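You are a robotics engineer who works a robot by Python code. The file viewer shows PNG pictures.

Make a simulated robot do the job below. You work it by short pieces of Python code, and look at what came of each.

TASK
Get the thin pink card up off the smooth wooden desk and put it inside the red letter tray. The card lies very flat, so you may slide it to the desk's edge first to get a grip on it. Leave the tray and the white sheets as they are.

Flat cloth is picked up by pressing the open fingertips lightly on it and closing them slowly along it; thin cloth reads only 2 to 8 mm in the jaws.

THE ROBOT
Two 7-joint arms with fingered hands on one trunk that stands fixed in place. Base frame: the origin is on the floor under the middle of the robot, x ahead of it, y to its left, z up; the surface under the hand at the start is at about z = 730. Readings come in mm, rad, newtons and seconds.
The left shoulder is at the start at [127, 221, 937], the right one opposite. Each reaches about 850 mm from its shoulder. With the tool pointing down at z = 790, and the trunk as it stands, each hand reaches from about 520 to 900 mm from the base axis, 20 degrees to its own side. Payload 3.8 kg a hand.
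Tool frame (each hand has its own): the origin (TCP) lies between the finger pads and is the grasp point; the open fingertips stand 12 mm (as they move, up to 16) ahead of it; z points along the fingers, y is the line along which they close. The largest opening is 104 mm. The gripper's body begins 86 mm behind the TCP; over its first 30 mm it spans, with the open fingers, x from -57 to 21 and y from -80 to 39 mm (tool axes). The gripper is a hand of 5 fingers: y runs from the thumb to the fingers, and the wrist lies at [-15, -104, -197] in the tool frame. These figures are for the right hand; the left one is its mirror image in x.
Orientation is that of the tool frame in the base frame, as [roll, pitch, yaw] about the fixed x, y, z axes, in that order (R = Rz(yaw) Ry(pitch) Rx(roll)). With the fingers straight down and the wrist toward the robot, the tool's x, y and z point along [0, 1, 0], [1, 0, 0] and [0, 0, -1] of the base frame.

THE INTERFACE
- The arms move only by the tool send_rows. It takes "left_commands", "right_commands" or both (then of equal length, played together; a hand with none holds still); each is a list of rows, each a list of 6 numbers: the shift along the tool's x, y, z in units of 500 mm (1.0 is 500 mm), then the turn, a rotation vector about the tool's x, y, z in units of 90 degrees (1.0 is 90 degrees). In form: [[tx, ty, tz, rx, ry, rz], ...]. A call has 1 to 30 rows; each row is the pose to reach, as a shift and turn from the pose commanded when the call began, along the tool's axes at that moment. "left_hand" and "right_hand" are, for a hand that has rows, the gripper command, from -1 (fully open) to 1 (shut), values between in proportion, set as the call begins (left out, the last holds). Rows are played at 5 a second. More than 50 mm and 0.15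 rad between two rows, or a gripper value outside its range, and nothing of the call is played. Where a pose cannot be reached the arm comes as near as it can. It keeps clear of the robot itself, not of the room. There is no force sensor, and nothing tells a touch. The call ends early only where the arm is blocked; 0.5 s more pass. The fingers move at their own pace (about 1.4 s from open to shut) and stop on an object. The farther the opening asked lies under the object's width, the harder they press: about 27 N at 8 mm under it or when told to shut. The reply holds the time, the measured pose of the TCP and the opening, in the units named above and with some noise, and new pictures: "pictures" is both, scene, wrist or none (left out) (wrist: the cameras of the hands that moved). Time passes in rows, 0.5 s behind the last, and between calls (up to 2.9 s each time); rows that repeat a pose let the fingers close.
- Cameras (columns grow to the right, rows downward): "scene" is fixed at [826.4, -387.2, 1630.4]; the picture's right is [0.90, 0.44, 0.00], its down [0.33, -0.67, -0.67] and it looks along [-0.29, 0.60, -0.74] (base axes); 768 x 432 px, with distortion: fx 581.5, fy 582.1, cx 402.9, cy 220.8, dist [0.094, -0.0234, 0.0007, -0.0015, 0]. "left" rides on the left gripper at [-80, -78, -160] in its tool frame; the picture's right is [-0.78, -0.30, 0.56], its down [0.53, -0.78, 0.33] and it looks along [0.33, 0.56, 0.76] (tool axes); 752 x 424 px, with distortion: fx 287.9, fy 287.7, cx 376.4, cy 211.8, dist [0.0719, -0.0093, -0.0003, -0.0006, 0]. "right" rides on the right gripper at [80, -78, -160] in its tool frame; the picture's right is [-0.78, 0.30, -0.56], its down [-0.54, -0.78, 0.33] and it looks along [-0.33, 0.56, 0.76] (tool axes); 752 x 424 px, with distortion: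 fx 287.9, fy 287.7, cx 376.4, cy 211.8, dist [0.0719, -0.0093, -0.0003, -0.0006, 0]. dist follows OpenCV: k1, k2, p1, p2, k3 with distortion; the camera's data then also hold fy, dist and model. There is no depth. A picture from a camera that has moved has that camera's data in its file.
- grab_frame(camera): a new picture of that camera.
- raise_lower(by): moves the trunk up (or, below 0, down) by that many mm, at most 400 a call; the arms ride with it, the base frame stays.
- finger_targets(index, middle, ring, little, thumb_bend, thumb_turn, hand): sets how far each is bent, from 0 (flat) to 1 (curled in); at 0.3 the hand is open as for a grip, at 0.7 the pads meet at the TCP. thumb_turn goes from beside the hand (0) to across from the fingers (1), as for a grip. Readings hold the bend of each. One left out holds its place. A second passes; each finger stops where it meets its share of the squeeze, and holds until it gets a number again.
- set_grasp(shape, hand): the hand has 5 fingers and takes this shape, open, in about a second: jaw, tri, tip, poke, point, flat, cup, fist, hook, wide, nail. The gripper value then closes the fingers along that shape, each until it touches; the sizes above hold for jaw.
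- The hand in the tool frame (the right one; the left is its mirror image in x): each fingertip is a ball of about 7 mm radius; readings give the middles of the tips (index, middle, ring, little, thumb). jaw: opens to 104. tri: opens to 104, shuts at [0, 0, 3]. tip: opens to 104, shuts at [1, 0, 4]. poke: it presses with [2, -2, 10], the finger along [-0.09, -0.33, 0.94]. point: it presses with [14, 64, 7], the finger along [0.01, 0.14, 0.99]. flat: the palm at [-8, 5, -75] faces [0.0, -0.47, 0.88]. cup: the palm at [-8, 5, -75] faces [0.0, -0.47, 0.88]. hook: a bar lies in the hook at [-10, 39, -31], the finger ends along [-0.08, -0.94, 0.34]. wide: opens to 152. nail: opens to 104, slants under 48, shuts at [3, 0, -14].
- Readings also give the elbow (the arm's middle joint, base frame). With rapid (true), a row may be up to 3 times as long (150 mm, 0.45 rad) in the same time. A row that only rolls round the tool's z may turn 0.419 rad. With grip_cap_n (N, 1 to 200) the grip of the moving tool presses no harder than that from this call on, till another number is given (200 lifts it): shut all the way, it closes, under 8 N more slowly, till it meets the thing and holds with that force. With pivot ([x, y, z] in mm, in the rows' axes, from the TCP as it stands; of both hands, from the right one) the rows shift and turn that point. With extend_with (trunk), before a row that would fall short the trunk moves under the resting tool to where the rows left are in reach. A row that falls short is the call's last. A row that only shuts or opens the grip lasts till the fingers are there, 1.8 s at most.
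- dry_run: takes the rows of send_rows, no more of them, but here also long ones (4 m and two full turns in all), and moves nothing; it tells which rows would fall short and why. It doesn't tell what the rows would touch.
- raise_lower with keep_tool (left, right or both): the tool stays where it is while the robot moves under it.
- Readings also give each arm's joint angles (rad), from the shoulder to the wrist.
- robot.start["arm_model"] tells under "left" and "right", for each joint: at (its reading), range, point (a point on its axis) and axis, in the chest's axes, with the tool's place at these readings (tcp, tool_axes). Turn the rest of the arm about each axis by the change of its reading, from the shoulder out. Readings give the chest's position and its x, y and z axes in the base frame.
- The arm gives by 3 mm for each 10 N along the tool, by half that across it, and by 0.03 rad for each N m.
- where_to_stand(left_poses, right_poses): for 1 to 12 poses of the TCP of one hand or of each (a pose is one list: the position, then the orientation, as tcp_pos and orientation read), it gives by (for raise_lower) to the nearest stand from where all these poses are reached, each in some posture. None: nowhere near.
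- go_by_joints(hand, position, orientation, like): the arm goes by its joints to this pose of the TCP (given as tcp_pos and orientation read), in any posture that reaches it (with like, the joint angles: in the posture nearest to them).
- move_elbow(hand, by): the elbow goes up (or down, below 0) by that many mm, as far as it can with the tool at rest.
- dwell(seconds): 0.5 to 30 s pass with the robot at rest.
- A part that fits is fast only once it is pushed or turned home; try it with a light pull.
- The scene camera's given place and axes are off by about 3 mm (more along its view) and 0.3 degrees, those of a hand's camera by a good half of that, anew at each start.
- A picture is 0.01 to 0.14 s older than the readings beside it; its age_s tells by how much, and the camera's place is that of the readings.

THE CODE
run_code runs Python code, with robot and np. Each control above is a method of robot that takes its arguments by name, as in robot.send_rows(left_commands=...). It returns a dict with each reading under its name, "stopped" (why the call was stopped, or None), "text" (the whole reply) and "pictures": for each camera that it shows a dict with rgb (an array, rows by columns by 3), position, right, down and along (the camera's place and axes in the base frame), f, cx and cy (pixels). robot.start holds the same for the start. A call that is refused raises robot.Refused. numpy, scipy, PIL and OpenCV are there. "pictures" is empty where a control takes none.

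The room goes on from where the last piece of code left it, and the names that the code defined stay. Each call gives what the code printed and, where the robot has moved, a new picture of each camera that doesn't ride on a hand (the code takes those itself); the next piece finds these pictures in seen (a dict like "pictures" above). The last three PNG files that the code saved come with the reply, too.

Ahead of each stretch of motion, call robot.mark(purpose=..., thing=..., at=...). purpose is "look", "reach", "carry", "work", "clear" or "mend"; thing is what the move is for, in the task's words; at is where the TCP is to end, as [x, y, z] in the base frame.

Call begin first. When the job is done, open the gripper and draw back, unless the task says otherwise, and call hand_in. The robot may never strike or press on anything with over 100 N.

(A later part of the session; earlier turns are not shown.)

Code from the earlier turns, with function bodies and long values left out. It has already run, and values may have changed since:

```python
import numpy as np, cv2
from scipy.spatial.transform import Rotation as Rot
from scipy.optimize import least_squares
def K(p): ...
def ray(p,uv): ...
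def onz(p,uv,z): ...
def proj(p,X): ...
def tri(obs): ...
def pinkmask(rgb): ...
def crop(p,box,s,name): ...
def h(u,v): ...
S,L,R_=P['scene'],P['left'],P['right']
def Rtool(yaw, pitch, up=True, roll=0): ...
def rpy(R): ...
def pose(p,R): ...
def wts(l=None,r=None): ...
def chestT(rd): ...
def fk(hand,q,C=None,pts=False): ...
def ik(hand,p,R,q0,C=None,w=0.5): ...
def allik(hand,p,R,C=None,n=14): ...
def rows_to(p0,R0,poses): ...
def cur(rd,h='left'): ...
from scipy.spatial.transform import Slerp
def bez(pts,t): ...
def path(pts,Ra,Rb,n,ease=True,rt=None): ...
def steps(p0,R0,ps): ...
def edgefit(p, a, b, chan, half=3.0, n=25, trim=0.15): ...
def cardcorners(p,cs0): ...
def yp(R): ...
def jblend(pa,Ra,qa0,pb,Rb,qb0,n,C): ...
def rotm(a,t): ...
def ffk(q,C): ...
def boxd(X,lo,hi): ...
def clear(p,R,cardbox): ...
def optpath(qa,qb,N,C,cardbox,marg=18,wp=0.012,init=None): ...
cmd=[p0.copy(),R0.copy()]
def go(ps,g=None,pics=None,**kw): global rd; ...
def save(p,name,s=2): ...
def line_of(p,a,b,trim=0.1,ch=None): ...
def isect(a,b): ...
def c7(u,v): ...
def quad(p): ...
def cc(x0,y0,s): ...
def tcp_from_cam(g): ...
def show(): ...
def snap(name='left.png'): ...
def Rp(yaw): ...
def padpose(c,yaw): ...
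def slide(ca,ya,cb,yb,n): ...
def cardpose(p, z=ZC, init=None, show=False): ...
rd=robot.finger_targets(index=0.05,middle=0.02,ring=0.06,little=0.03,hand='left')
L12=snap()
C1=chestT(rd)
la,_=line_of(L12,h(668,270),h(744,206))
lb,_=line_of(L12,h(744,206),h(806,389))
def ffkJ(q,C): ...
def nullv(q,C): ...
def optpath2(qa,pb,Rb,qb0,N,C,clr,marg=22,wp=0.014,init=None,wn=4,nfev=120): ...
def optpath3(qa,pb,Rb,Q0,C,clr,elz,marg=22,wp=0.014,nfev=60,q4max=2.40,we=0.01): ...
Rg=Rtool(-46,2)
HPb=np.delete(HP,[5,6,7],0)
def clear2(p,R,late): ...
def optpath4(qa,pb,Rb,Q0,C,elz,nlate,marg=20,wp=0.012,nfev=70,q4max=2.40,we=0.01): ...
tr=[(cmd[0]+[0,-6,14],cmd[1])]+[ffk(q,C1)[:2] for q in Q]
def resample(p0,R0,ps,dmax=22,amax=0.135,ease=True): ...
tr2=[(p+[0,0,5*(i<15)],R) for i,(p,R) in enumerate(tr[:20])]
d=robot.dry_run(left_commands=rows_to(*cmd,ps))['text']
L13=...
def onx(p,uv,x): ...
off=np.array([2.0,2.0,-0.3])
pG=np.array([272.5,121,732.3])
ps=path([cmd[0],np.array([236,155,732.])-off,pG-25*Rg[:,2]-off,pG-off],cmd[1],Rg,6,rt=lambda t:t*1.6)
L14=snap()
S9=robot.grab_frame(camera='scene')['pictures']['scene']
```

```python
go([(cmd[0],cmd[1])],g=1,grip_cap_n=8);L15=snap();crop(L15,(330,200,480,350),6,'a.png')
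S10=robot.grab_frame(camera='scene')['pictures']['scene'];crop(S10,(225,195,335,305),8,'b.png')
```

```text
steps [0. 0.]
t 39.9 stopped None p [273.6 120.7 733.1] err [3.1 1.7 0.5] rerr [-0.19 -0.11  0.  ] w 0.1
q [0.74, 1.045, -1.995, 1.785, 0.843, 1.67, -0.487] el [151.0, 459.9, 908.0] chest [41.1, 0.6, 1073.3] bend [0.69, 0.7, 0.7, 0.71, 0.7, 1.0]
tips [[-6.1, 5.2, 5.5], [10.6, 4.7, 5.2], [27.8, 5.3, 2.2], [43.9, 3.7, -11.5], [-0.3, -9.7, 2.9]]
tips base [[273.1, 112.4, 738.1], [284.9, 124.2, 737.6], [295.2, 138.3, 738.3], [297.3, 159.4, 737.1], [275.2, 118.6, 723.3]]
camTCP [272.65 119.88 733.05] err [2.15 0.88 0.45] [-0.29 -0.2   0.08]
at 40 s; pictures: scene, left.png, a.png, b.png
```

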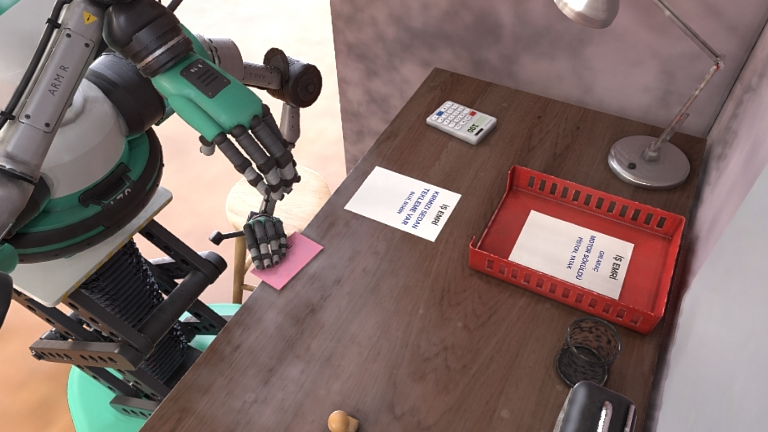

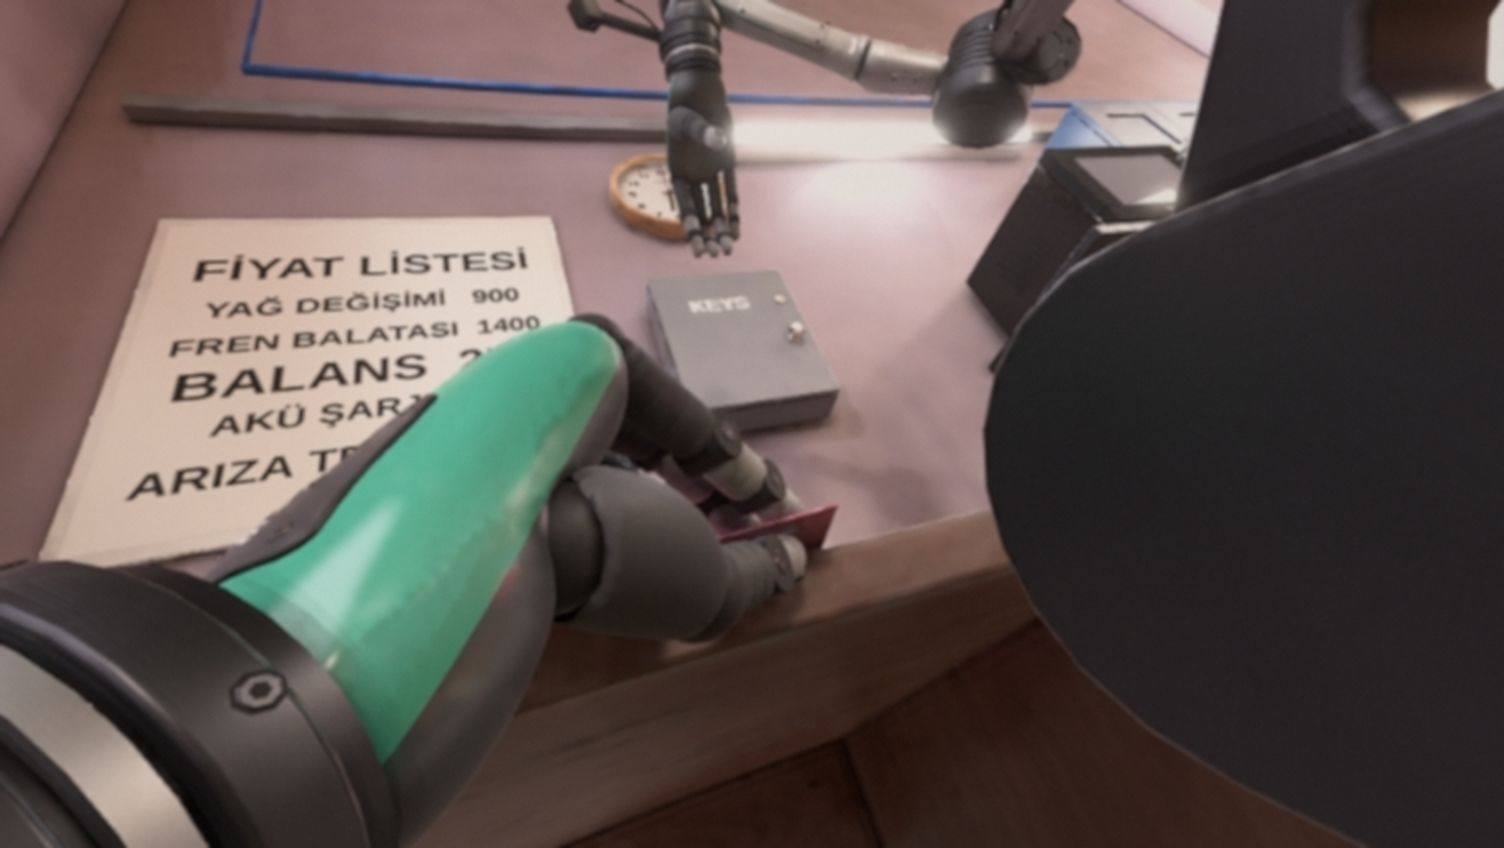

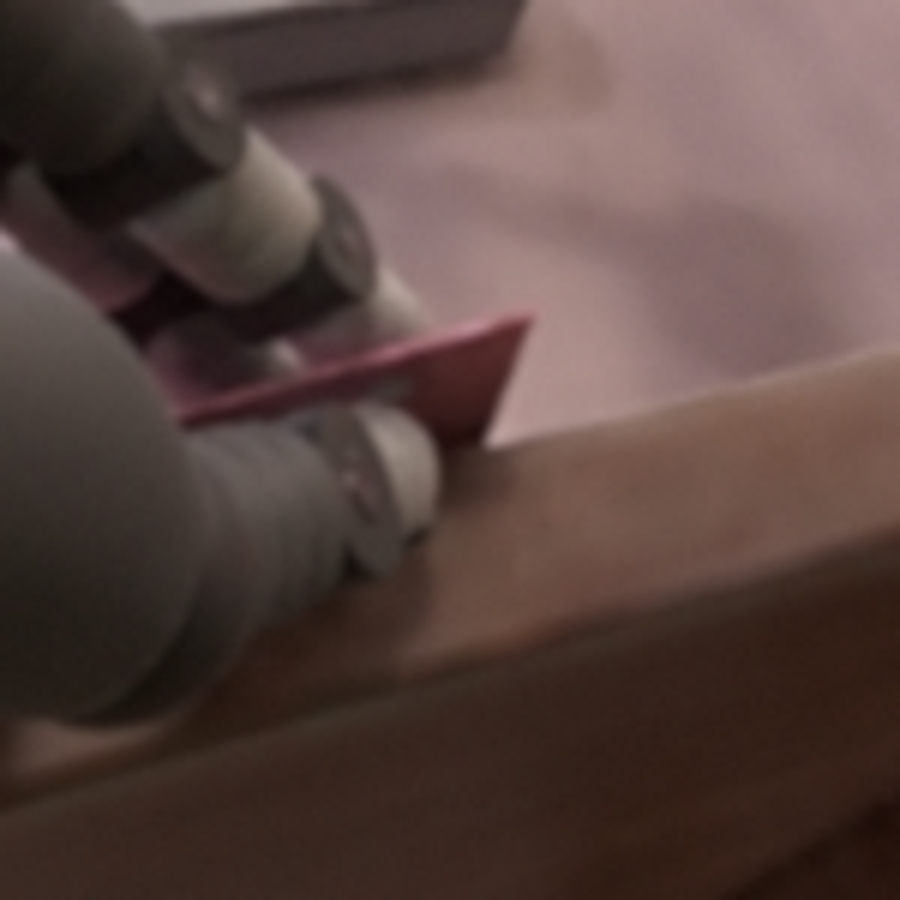

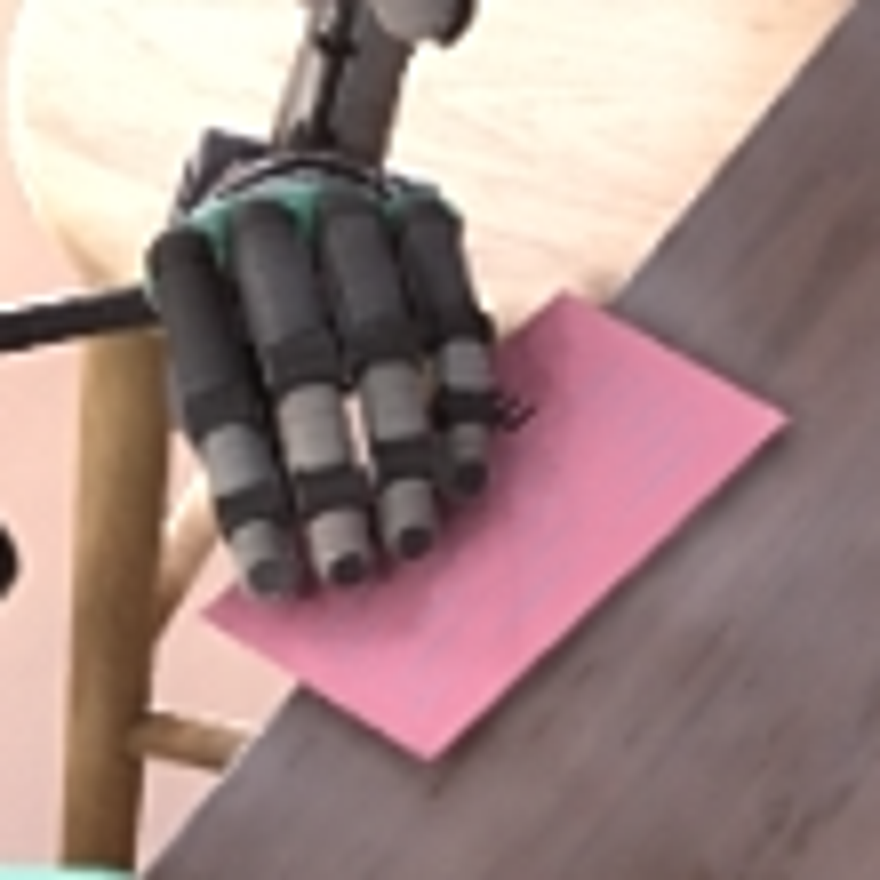

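```python
robot.mark(purpose="carry",thing="pink card, into the red letter tray",at=[760,390,790])
p_=cmd[0].copy()
ps=[(p_+[0,0,dz],Rg) for dz in (3,9,18,29,40,48)]
go(ps);L16=snap();crop(L16,(330,200,480,350),6,'a.png')
S11=robot.grab_frame(camera='scene')['pictures']['scene'];crop(S11,(215,175,335,295),8,'b.png')
```

```text
steps [11.  0.]
t 41.5 stopped None p [270.6 119.7 781.4] err [0.1 0.7 0.8] rerr [-0.03  0.05 -0.11] w 0.1
q [0.773, 1.187, -1.981, 1.995, 0.815, 1.576, -0.504] el [138.6, 482.0, 938.7] chest [41.2, 0.5, 1073.2] bend [0.7, 0.71, 0.71, 0.72, 0.69, 1.0]
tips [[-6.5, 4.5, 5.0], [10.6, 3.3, 4.0], [28.2, 3.2, -0.1], [42.9, 1.5, -12.0], [-0.3, -9.7, 2.9]]
tips base [[269.5, 111.5, 785.7], [281.1, 124.1, 784.5], [290.9, 139.2, 784.6], [293.2, 158.0, 783.3], [272.1, 117.6, 771.6]]
camTCP [272.95 119.78 782.26] err [2.45 0.78 1.66] [-0.16  0.05  0.17]
at 42 s; pictures: scene, left.png, a.png, b.png
```

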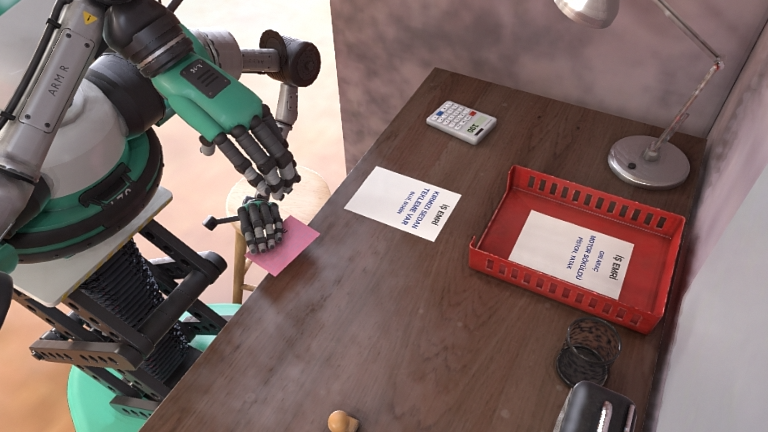

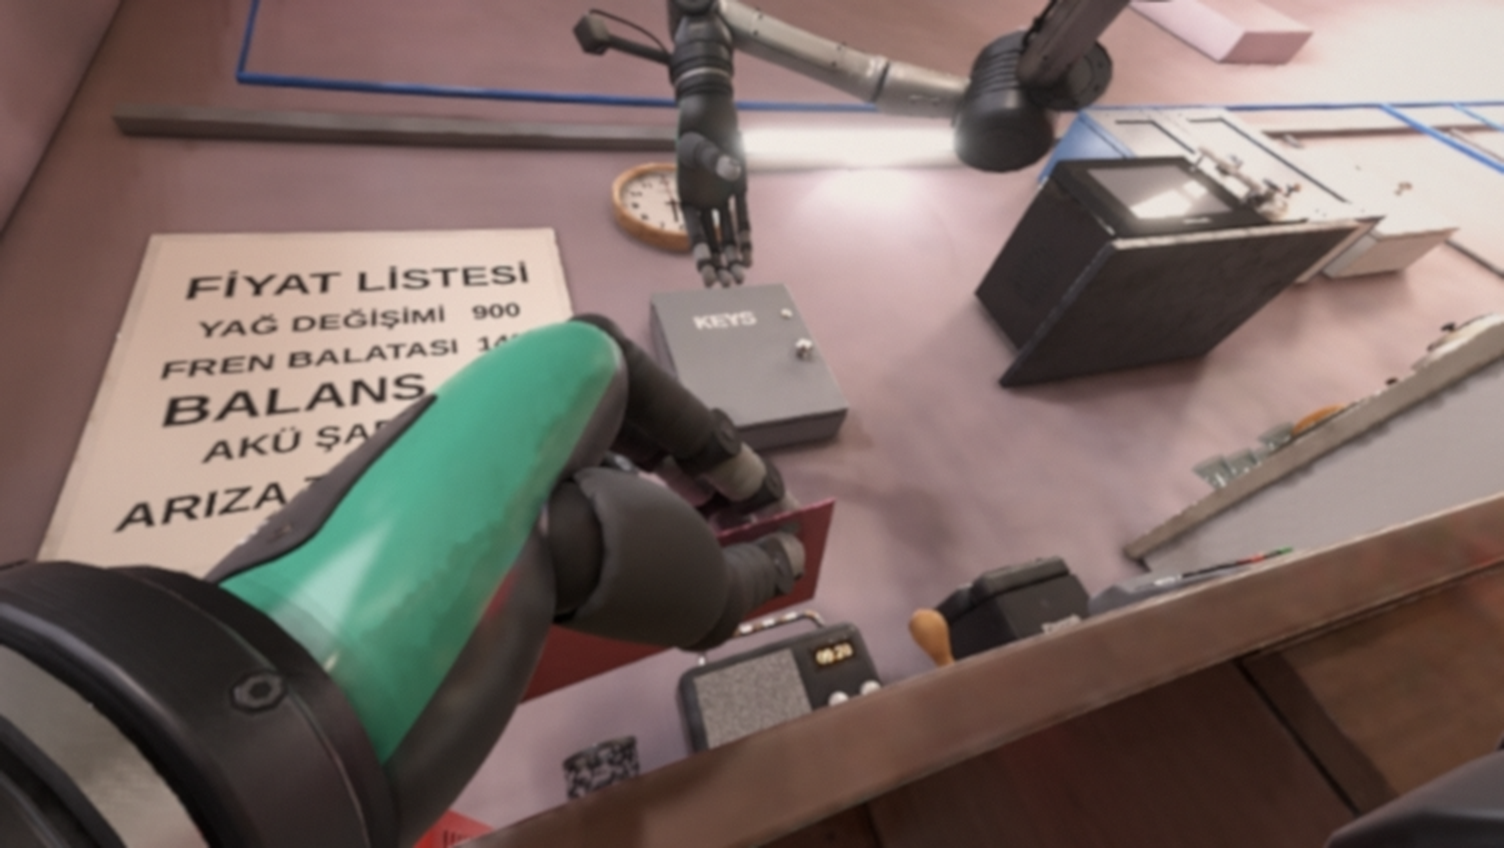

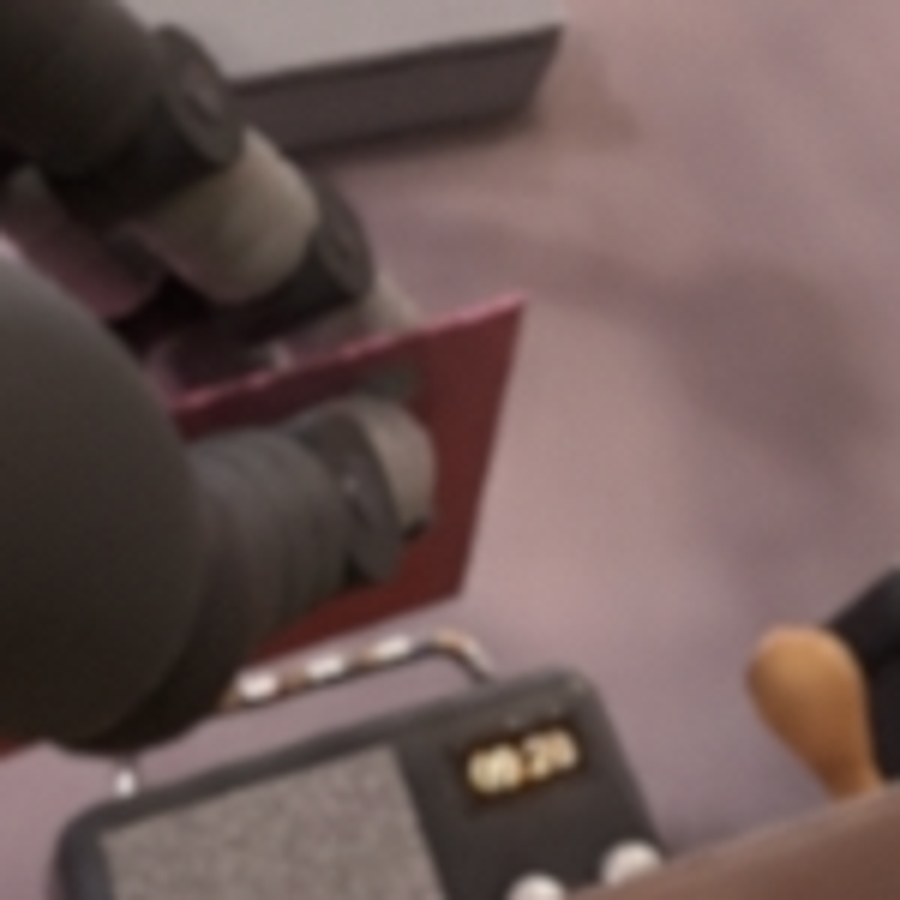

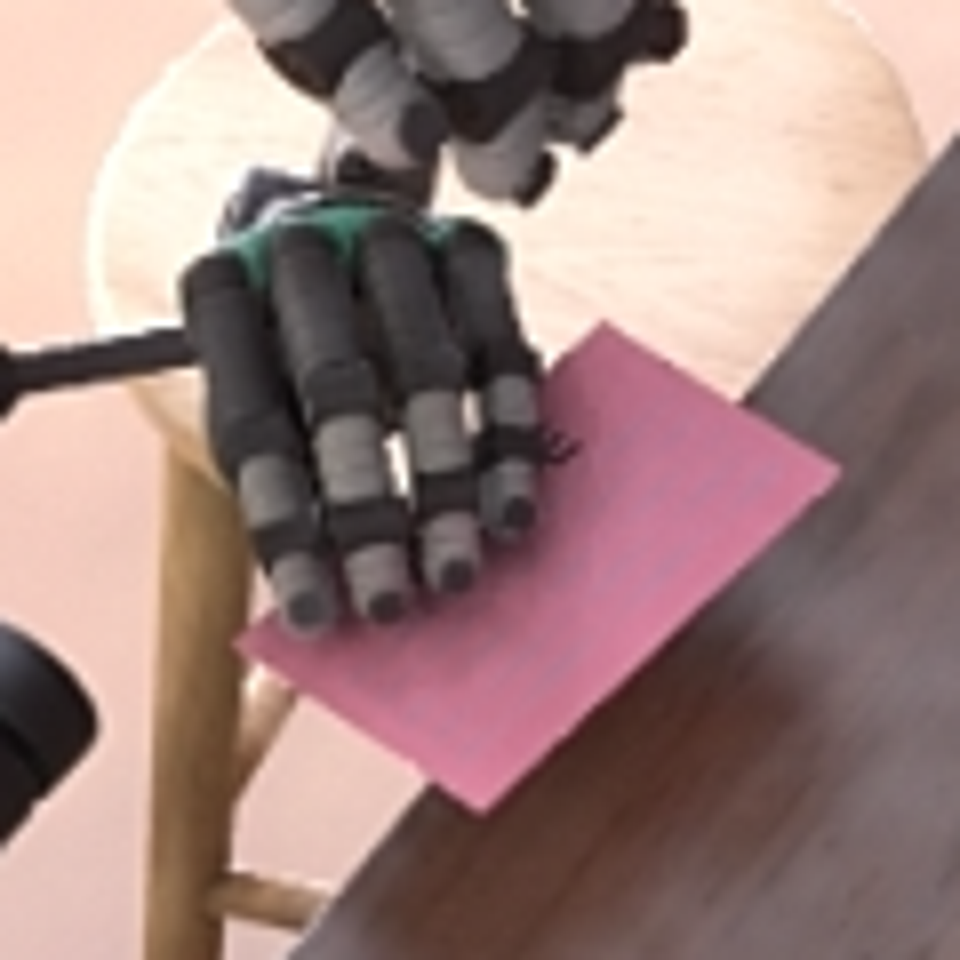

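```python
b=cc(330,200,6);e=cc(215,175,8)
CP=np.array([[-38.1,-63.5,0],[38.1,-63.5,0],[38.1,63.5,0],[-38.1,63.5,0]]) # nr, fr, fl, nl (u,v,n)
def fitcard(obs,x0):
    def f(x):
        X=x[:3]+Rot.from_rotvec(x[3:6]).apply(CP);o=[]
        for p,i,uv,w in obs: o.append(w*(proj(p,X[i]+(x[6:9] if p['f']>500 else 0))[0]-uv))
        return np.concatenate(o+[0.3*x[6:9]])
    s=least_squares(f,np.r_[x0,0,0,0],x_scale=[1,1,1,.02,.02,.02,1,1,1]);print(s.fun.round(1),s.x[6:]);return s.x[:3],Rot.from_rotvec(s.x[3:6]).as_matrix()
obs=[(L16,0,b(525,297),1),(L16,1,b(462,596),1),(S11,0,e(233,647),1),(S11,1,e(484,815),1),(S11,2,e(843,467),1),(S11,3,e(604,320),1)]
cc_,cR=fitcard(obs,[305,155,778,0,0,-.15]);print(cc_,Rot.from_matrix(cR).as_euler('xyz',degrees=True));print(cc_+CP@cR.T)
pt,Rt=tcp_from_cam(L16);cT=Rt.T@(cc_-pt);RT=Rt.T@cR;print('in tool',cT,'\n',cT+CP@RT.T)
print('lamp head',tri([(S,h(1175,30)),(L,h(270,490))]),'base',tri([(S,h(1298,320)),(S,h(1298,320))]) if False else onz(S,h(1298,320),745))
print('tray',[onz(S,h(*u),730) for u in [(940,535),(1297,667)]],[onz(R_,h(*u),730) for u in [(272,195)]],tri([(L,h(850,366)),(R_,h(216,108))]))
def placepose(edge_mid,head,tau):
    Rc=Rot.from_euler('yz',[tau,head],degrees=True).as_matrix()
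    c=np.array(edge_mid,float)-Rc@[38.1,0,0];R=Rc@RT.T;return c-R@cT,R
pP,RP=placepose([785,425,737],15,55);print(pP,yp(RP),'wrist',pP+RP@[15,-104,-197],'cam',pP+RP@[-80,-78,-160],'thumb',pP+RP@[0,-24,3])
```

```text
[ 0.1  0.1  0.1 -0.1 -0.  -0.3  0.4 -0.2  0.2  0.3 -0.3 -0.3 -0.1 -0.8
 -0.5] [-0.35 -2.75 -1.52]
[309.17 154.22 779.13] [-1.45  6.78 -7.65]
[[263.41  96.32 785.22]
 [338.41  86.25 776.23]
 [354.92 212.13 773.03]
 [279.93 222.2  782.02]]
in tool [49.98 -2.98  0.62] 
 [[-23.2    3.25  10.08]
 [ 23.61  -3.63  69.81]
 [123.17  -9.21  -8.83]
 [ 76.36  -2.33 -68.57]]
lamp head (array([ 673.39,  749.72, 1055.11]), [array([  1.4, -10.2]), array([14.4, -1.8])]) base [886.25 737.29 745.  ]
tray [array([638.61, 291.37, 730.  ]), array([970.97, 294.62, 730.  ])] [array([633.42, 300.6 , 730.  ])] (array([616.96, 314.44, 813.5 ]), [array([-0., -0.]), array([-0. ,  0.1])])
[755.29 376.74 793.07] [-37.  38.] wrist [556.61 466.7  840.81] cam [579.51 370.83 877.62] thumb [739.21 371.6  775.75]
at 42 s; pictures: none, as the robot has not moved
```

```python
HC=np.vstack([HPb[4:],np.c_[cT+CP@RT.T,np.zeros(4)],[[0,-15,3,9],[15,-75,-150,48]]])
walls=[(np.array([630,288,720]),np.array([980,298,796])),(np.array([630,532,720]),np.array([980,543,796])),(np.array([630,288,720]),np.array([640,325,796])),(np.array([630,505,720]),np.array([640,543,796])),(np.array([630,288,720]),np.array([640,543,748])),(np.array([968,288,720]),np.array([980,543,796]))]
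def clear3(p,R):
    X=p+HC[:,:3]@R.T
    d=boxd(X,np.array([288,-600,690]),np.array([1000,900,733]))
    for w in walls: d=np.minimum(d,boxd(X,*w))
    d=np.minimum(d,boxd(X,np.array([-200,-122,300]),np.array([187,122,702])))
    d=np.minimum(d,boxd(X,np.array([-200,-157,740]),np.array([60,157,900])))
    return d-HC[:,3]
print(clear3(pP,RP).round())
pH=pP+[-6,0,24]
for c1,c2 in [([330,190,900],[620,400,930]),([320,200,880],[640,390,900])]:
    ps=path([cmd[0],c1,c2,pH-off],cmd[1],RP,20,rt=lambda t:t*1.25)
    print(steps(*cmd,ps),robot.dry_run(left_commands=rows_to(*cmd,ps+[(pP-off,RP)]))['text'].split('\n')[0])
    q=np.array(rd['left_joint angles'])
    for p,R in ps:
        q,e_=ik('left',p,R,q,C1);print('  ',p.round(),q,round(e_,1),ffk(q,C1)[2].round(),clear3(p,R).min().round(),clear3(p,R).argmin())
```

```text
[31. 40. 44. 36. 71. 73. 39. 76. 54.  4.  4. 57. 40. 21.]
(np.float64(44.52967586828372), 0.07611269438552826) every row is in reach
   [275. 124. 788.] [ 0.78  1.22 -1.98  2.03  0.83  1.56 -0.49] 0.0 [132. 486. 948.] 21.0 0
   [282. 131. 799.] [ 0.8   1.28 -1.98  2.09  0.86  1.53 -0.46] 0.0 [126. 493. 962.] 26.0 7
   [292. 142. 811.] [ 0.82  1.35 -1.97  2.14  0.89  1.5  -0.42] 0.0 [118. 500. 979.] 32.0 1
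   [307. 155. 825.] [ 0.85  1.43 -1.95  2.2   0.94  1.45 -0.36] 0.0 [ 108.  506. 1000.] 41.0 1
   [326. 172. 838.] [ 0.89  1.52 -1.92  2.26  1.    1.39 -0.28] 0.0 [  95.  511. 1022.] 45.0 3
   [350. 191. 852.] [ 0.93  1.61 -1.87  2.3   1.07  1.31 -0.19] 0.0 [  82.  514. 1043.] 49.0 13
   [378. 212. 864.] [ 0.97  1.69 -1.81  2.31  1.15  1.22 -0.08] 0.0 [  69.  514. 1061.] 55.0 13
   [411. 235. 874.] [ 1.02  1.74 -1.74  2.3   1.24  1.1   0.02] 0.0 [  60.  514. 1073.] 62.0 6
   [446. 259. 881.] [ 1.08  1.76 -1.67  2.26  1.32  0.97  0.12] 0.0 [  57.  513. 1078.] 70.0 6
   [483. 283. 886.] [ 1.12  1.75 -1.6   2.19  1.38  0.83  0.21] 0.0 [  60.  513. 1076.] 85.0 6
   [522. 305. 888.] [ 1.17  1.71 -1.54  2.1   1.42  0.69  0.28] 0.0 [  71.  514. 1069.] 71.0 9
   [560. 325. 886.] [ 1.21  1.64 -1.48  1.99  1.44  0.55  0.35] 0.0 [  87.  514. 1059.] 46.0 9
   [596. 343. 882.] [ 1.25  1.56 -1.45  1.87  1.43  0.43  0.43] 0.0 [ 107.  513. 1047.] 36.0 9
   [630. 356. 875.] [ 1.29  1.47 -1.43  1.74  1.38  0.31  0.52] 0.0 [ 131.  508. 1036.] 47.0 10
   [660. 366. 866.] [ 1.35  1.38 -1.45  1.61  1.27  0.24  0.66] 0.0 [ 155.  502. 1027.] 47.0 10
   [687. 373. 856.] [ 1.42  1.28 -1.53  1.47  1.12  0.27  0.82] 0.0 [ 181.  493. 1020.] 50.0 10
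   [708. 376. 845.] [ 1.46  1.2  -1.6   1.34  1.04  0.3   0.92] 0.0 [ 204.  482. 1014.] 46.0 10
   [726. 377. 834.] [ 1.48  1.12 -1.64  1.22  1.    0.34  0.99] 0.0 [ 223.  471. 1009.] 45.0 10
   [739. 376. 825.] [ 1.48  1.06 -1.66  1.13  0.97  0.37  1.03] 0.0 [ 238.  460. 1004.] 36.0 10
   [747. 375. 817.] [ 1.48  1.01 -1.68  1.06  0.96  0.39  1.05] 0.0 [ 248.  452. 1000.] 28.0 10
(np.float64(45.2475009909516), 0.07611269438552826) every row is in reach
   [274. 125. 787.] [ 0.78  1.22 -1.98  2.03  0.83  1.56 -0.49] 0.0 [132. 486. 948.] 20.0 0
   [281. 133. 796.] [ 0.8   1.27 -1.98  2.07  0.86  1.54 -0.46] 0.0 [127. 492. 961.] 26.0 7
   [291. 144. 806.] [ 0.82  1.34 -1.97  2.12  0.89  1.51 -0.42] 0.0 [119. 499. 977.] 29.0 1
   [305. 158. 817.] [ 0.84  1.41 -1.96  2.18  0.94  1.47 -0.36] 0.0 [110. 505. 996.] 34.0 1
   [324. 175. 828.] [ 0.88  1.5  -1.93  2.22  0.99  1.41 -0.28] 0.0 [  99.  510. 1016.] 38.0 3
   [349. 194. 839.] [ 0.92  1.58 -1.89  2.25  1.06  1.34 -0.19] 0.0 [  87.  513. 1036.] 41.0 13
   [378. 215. 849.] [ 0.96  1.65 -1.83  2.26  1.14  1.25 -0.09] 0.0 [  76.  514. 1052.] 42.0 13
   [411. 237. 857.] [ 1.02  1.69 -1.77  2.25  1.23  1.13  0.02] 0.0 [  69.  514. 1063.] 47.0 6
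   [448. 260. 863.] [ 1.07  1.71 -1.7   2.21  1.31  1.    0.11] 0.0 [  67.  514. 1067.] 52.0 6
   [487. 283. 867.] [ 1.12  1.7  -1.63  2.14  1.37  0.86  0.19] 0.0 [  72.  514. 1065.] 66.0 6
   [527. 304. 869.] [ 1.17  1.65 -1.57  2.05  1.42  0.72  0.27] 0.0 [  83.  514. 1059.] 55.0 9
   [566. 324. 868.] [ 1.21  1.59 -1.52  1.94  1.44  0.58  0.34] 0.0 [  99.  513. 1049.] 27.0 9
   [603. 340. 865.] [ 1.26  1.51 -1.49  1.82  1.43  0.45  0.42] 0.0 [ 119.  511. 1039.] 23.0 9
   [637. 354. 860.] [ 1.3   1.43 -1.48  1.7   1.39  0.34  0.5 ] 0.0 [ 141.  506. 1030.] 40.0 0
   [667. 364. 853.] [ 1.36  1.34 -1.5   1.57  1.29  0.27  0.63] 0.0 [ 165.  498. 1022.] 41.0 0
   [692. 370. 846.] [ 1.43  1.25 -1.57  1.43  1.15  0.29  0.8 ] 0.0 [ 189.  489. 1017.] 50.0 0
   [713. 374. 838.] [ 1.47  1.17 -1.63  1.31  1.07  0.32  0.9 ] 0.0 [ 210.  478. 1013.] 48.0 10
   [728. 375. 830.] [ 1.49  1.1  -1.67  1.2   1.03  0.35  0.97] 0.0 [ 227.  468. 1009.] 41.0 10
   [740. 375. 823.] [ 1.5   1.05 -1.7   1.12  1.    0.38  1.01] 0.0 [ 240.  459. 1005.] 34.0 10
   [747. 375. 817.] [ 1.5   1.01 -1.71  1.06  0.99  0.4   1.04] 0.0 [ 249.  452. 1002.] 28.0 10
at 42 s; pictures: scene
```

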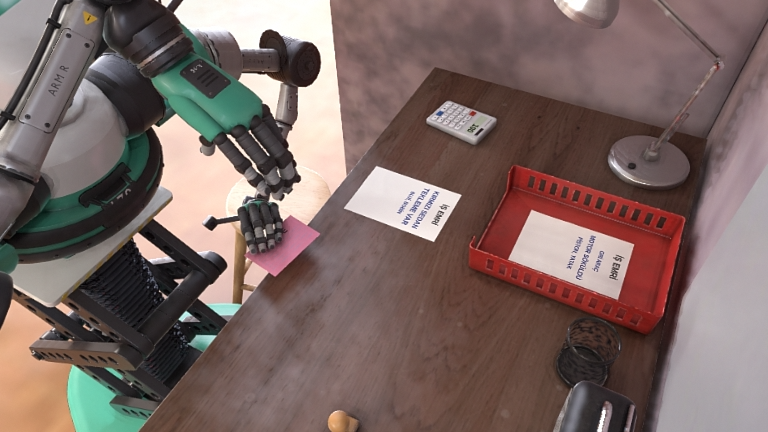

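```python
pP,RP=placepose([785,415,737],15,55);pH=pP+[-6,0,24]
ps=path([cmd[0],[330,190,900],[620,392,930],pH-off],cmd[1],RP,22,rt=lambda t:t*1.25)
d=robot.dry_run(left_commands=rows_to(*cmd,ps+[(pP-off,RP)]))['text'];print(d,min(clear3(p,R).min() for p,R in ps),clear3(pP,RP).round())
if d.startswith('every'):
    robot.mark(purpose="carry",thing="pink card, into the red letter tray",at=[float(v) for v in pP])
    go(ps);L17=snap()
    S12=robot.grab_frame(camera='scene')['pictures']['scene'];crop(S12,(430,140,700,340),4,'b.png')
```

```text
every row is in reach
left fingertips at the last pose, as now bent (base frame): [[759.0, 360.0, 796.0], [762.0, 375.0, 789.0], [763.0, 391.0, 783.0], [758.0, 410.0, 783.0], [750.0, 364.0, 786.0]] 20.09925728417431 [31. 40. 44. 36. 68. 81. 44. 72. 44.  4.  4. 66. 40. 30.]
steps [40.1   0.07]
t 46.4 stopped None p [749.5 365.2 817. ] err [ 2.21  0.46 -0.37] rerr [ 0.02  0.03 -0.05] w 0.1
q [1.466, 1.012, -1.642, 1.096, 0.986, 0.363, 1.005] el [248.1, 454.8, 993.9] chest [41.7, -0.1, 1070.5] bend [0.68, 0.7, 0.71, 0.72, 0.7, 1.0]
tips [[-4.5, 5.6, 4.7], [10.7, 4.2, 5.3], [27.8, 3.4, -0.4], [42.9, 1.5, -12.0], [0.2, -8.7, 2.8]]
tips base [[755.7, 359.9, 819.7], [758.2, 372.6, 811.6], [757.6, 390.0, 806.9], [752.1, 408.3, 806.0], [744.8, 362.7, 809.6]]
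camTCP [749.58 363.57 816.9 ] err [ 2.29 -1.17 -0.47] [-0.04  0.02  0.04]
at 46 s; pictures: scene, left.png, b.png
```

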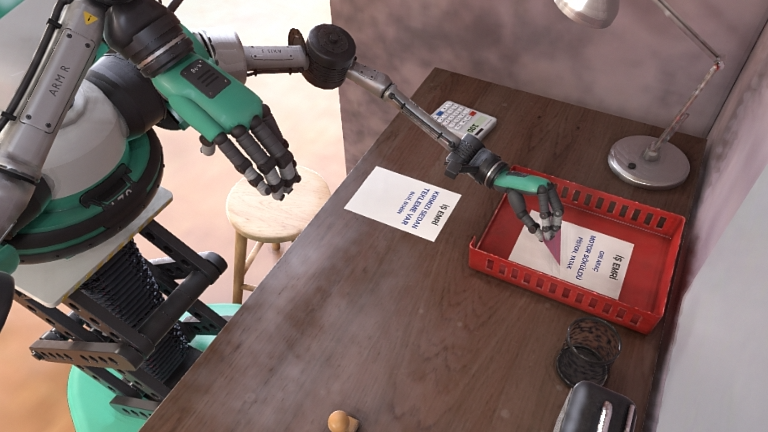

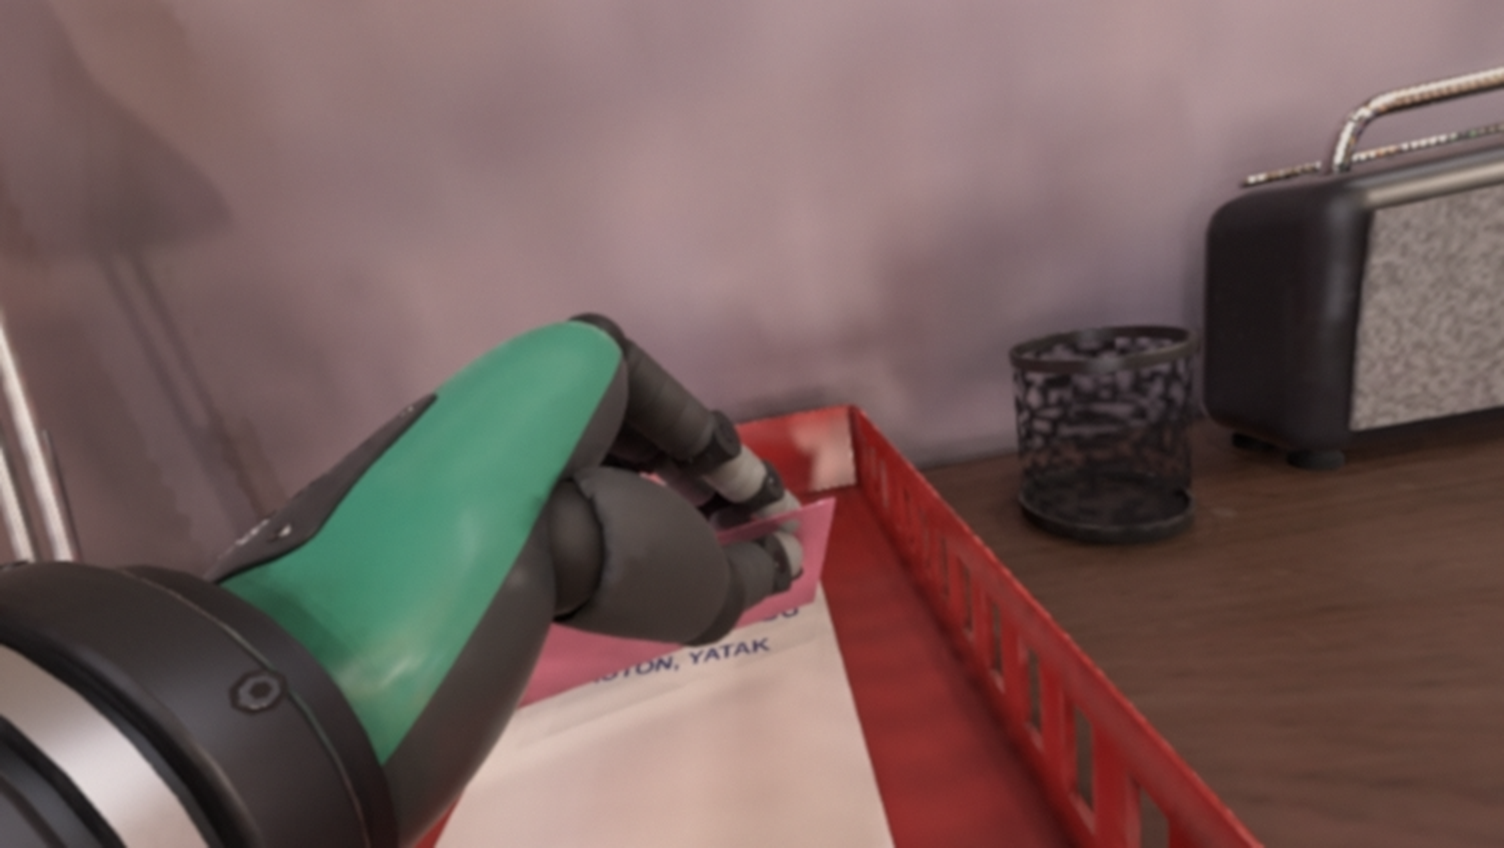

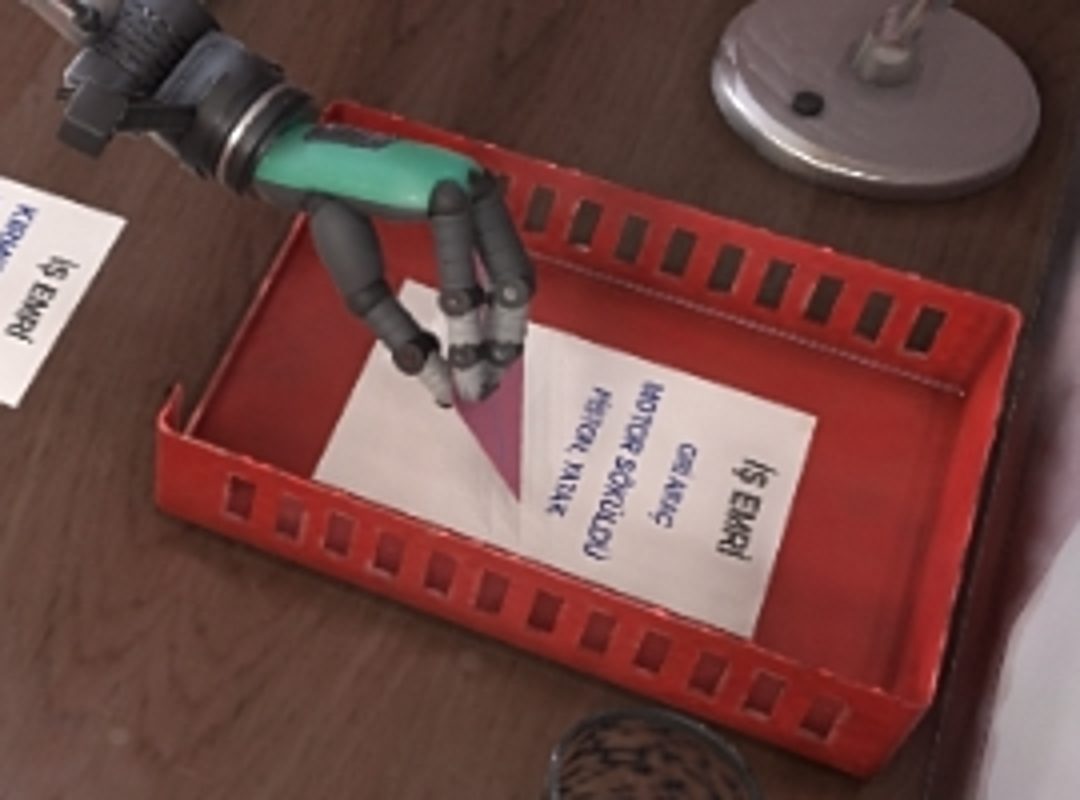

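```python
e=cc(430,140,4)
print('far right corner',tri([(L17,h(814,601)),(S12,e(521,508))]))
pt,Rt=tcp_from_cam(L17);X=pt+(cT+CP@RT.T)@Rt.T;print(X);print(proj(L17,X)*2+.5,(proj(S12,X)-[430,140])*4+1.5)
for z in (732,735,738): print(z,[onz(L17,h(*u),z) for u in [(828,610),(893,845),(440,845)]],onz(S12,e(312,476),z),onz(S12,e(406,278),z))
```

```text
far right corner (array([795.85, 349.21, 757.59]), [array([2. , 1.4]), array([ 0.8, -0.8])])
[[753.53 339.2  823.26]
 [795.72 350.5  760.82]
 [762.75 473.13 760.76]
 [720.56 461.83 823.2 ]]
[[834.86 498.89]
 [813.99 598.01]
 [504.42 709.96]
 [421.05 628.74]] [[454.53 398.49]
 [525.96 498.55]
 [529.1  302.98]
 [463.35 203.6 ]]
732 [array([828.26, 343.48, 732.  ]), array([709.51, 343.85, 732.  ]), array([739.44, 493.66, 732.  ])] [697.65 342.44 732.  ] [697.9  490.78 732.  ]
735 [array([823.79, 343.75, 735.  ]), array([707.13, 344.11, 735.  ]), array([736.54, 491.29, 735.  ])] [698.08 340.   735.  ] [698.33 487.85 735.  ]
738 [array([819.33, 344.01, 738.  ]), array([704.75, 344.37, 738.  ]), array([733.63, 488.92, 738.  ])] [698.51 337.57 738.  ] [698.76 484.91 738.  ]
at 46 s; pictures: none, as the robot has not moved
```

```python
pL=cmd[0]+[6,2,-22.5]
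Rc=RP@RT;u_,n_=Rc[:,0],Rc[:,2]
rel=[(pL+a_*n_-b_*u_,RP) for a_,b_ in [(2,0),(7,3),(11,15),(13,35),(13,60)]]
pEnd=np.array([590,365,930.])
rel+=path([rel[-1][0],rel[-1][0]-45*u_,pEnd],RP,RP,6,ease=False)[:-1]+[(pEnd,RP)]
low=path([cmd[0],pL],RP,RP,4)
print([p.round() for p,R in rel]);d=robot.dry_run(left_commands=rows_to(*cmd,low+rel))['text'];print(d,steps(pL,RP,rel))
if d.startswith('every'):
    go(low);L18=snap('a.png')
    robot.mark(purpose="clear",thing="pink card in the red letter tray",at=[float(v) for v in pEnd])
    go(rel,g=-1);L19=snap()
    S13=robot.grab_frame(camera='scene')['pictures']['scene'];crop(S13,(430,140,700,340),4,'b.png')
```

```text
[array([755., 367., 796.]), array([757., 368., 801.]), array([754., 367., 813.]), array([744., 364., 831.]), array([730., 361., 851.]), array([720., 359., 864.]), array([704., 358., 877.]), array([683., 358., 890.]), array([657., 360., 903.]), array([626., 362., 916.]), array([590., 365., 930.])]
every row is in reach
left fingertips at the last pose, as now bent (base frame): [[597.0, 361.0, 933.0], [600.0, 375.0, 925.0], [599.0, 391.0, 920.0], [594.0, 410.0, 919.0], [587.0, 364.0, 923.0]] (np.float64(38.63098823239203), 8.014466181152014e-15)
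steps [7.27 0.  ]
t 47.5 stopped None p [755.4 368.1 795.7] err [2.11 1.36 0.83] rerr [ 0.02  0.03 -0.05] w 0.1
q [1.436, 0.944, -1.66, 0.981, 0.965, 0.422, 1.042] el [258.4, 438.3, 983.3] chest [41.7, -0.1, 1070.5] bend [0.69, 0.7, 0.71, 0.72, 0.7, 1.0]
tips [[-5.0, 3.9, 4.1], [10.7, 4.2, 5.3], [27.8, 3.4, -0.4], [42.9, 1.5, -12.0], [0.2, -9.4, 2.7]]
tips base [[759.9, 362.4, 797.9], [764.1, 375.5, 790.3], [763.5, 392.9, 785.6], [758.0, 411.2, 784.7], [750.1, 365.5, 787.9]]
camTCP [755.39 368.19 795.71] err [2.1  1.45 0.84] [ 0.04 -0.08  0.21]
steps [38.63  0.  ]
t 50.2 stopped None p [589.4 367.  930.7] err [-0.6  2.   0.7] rerr [0.13 0.   0.18] w 97.0
q [1.316, 1.681, -1.356, 1.946, 1.478, 0.176, 0.504] el [79.5, 511.9, 1070.2] chest [41.3, 0.6, 1072.9] bend [0.3, 0.3, 0.3, 0.3, 0.33, 0.97]
tips [[-6.2, 59.2, 2.7], [12.4, 58.8, 3.9], [27.8, 60.1, -0.3], [42.1, 57.2, -18.6], [0.4, -60.2, 0.7]]
tips base [[634.1, 369.6, 970.0], [638.4, 385.1, 960.6], [639.9, 400.7, 957.2], [629.1, 421.2, 960.2], [544.9, 357.6, 891.3]]
camTCP [591.29 365.7  930.02] err [1.29 0.7  0.02] [0.14 0.06 0.22]
at 51 s; pictures: scene, a.png, left.png, b.png
```

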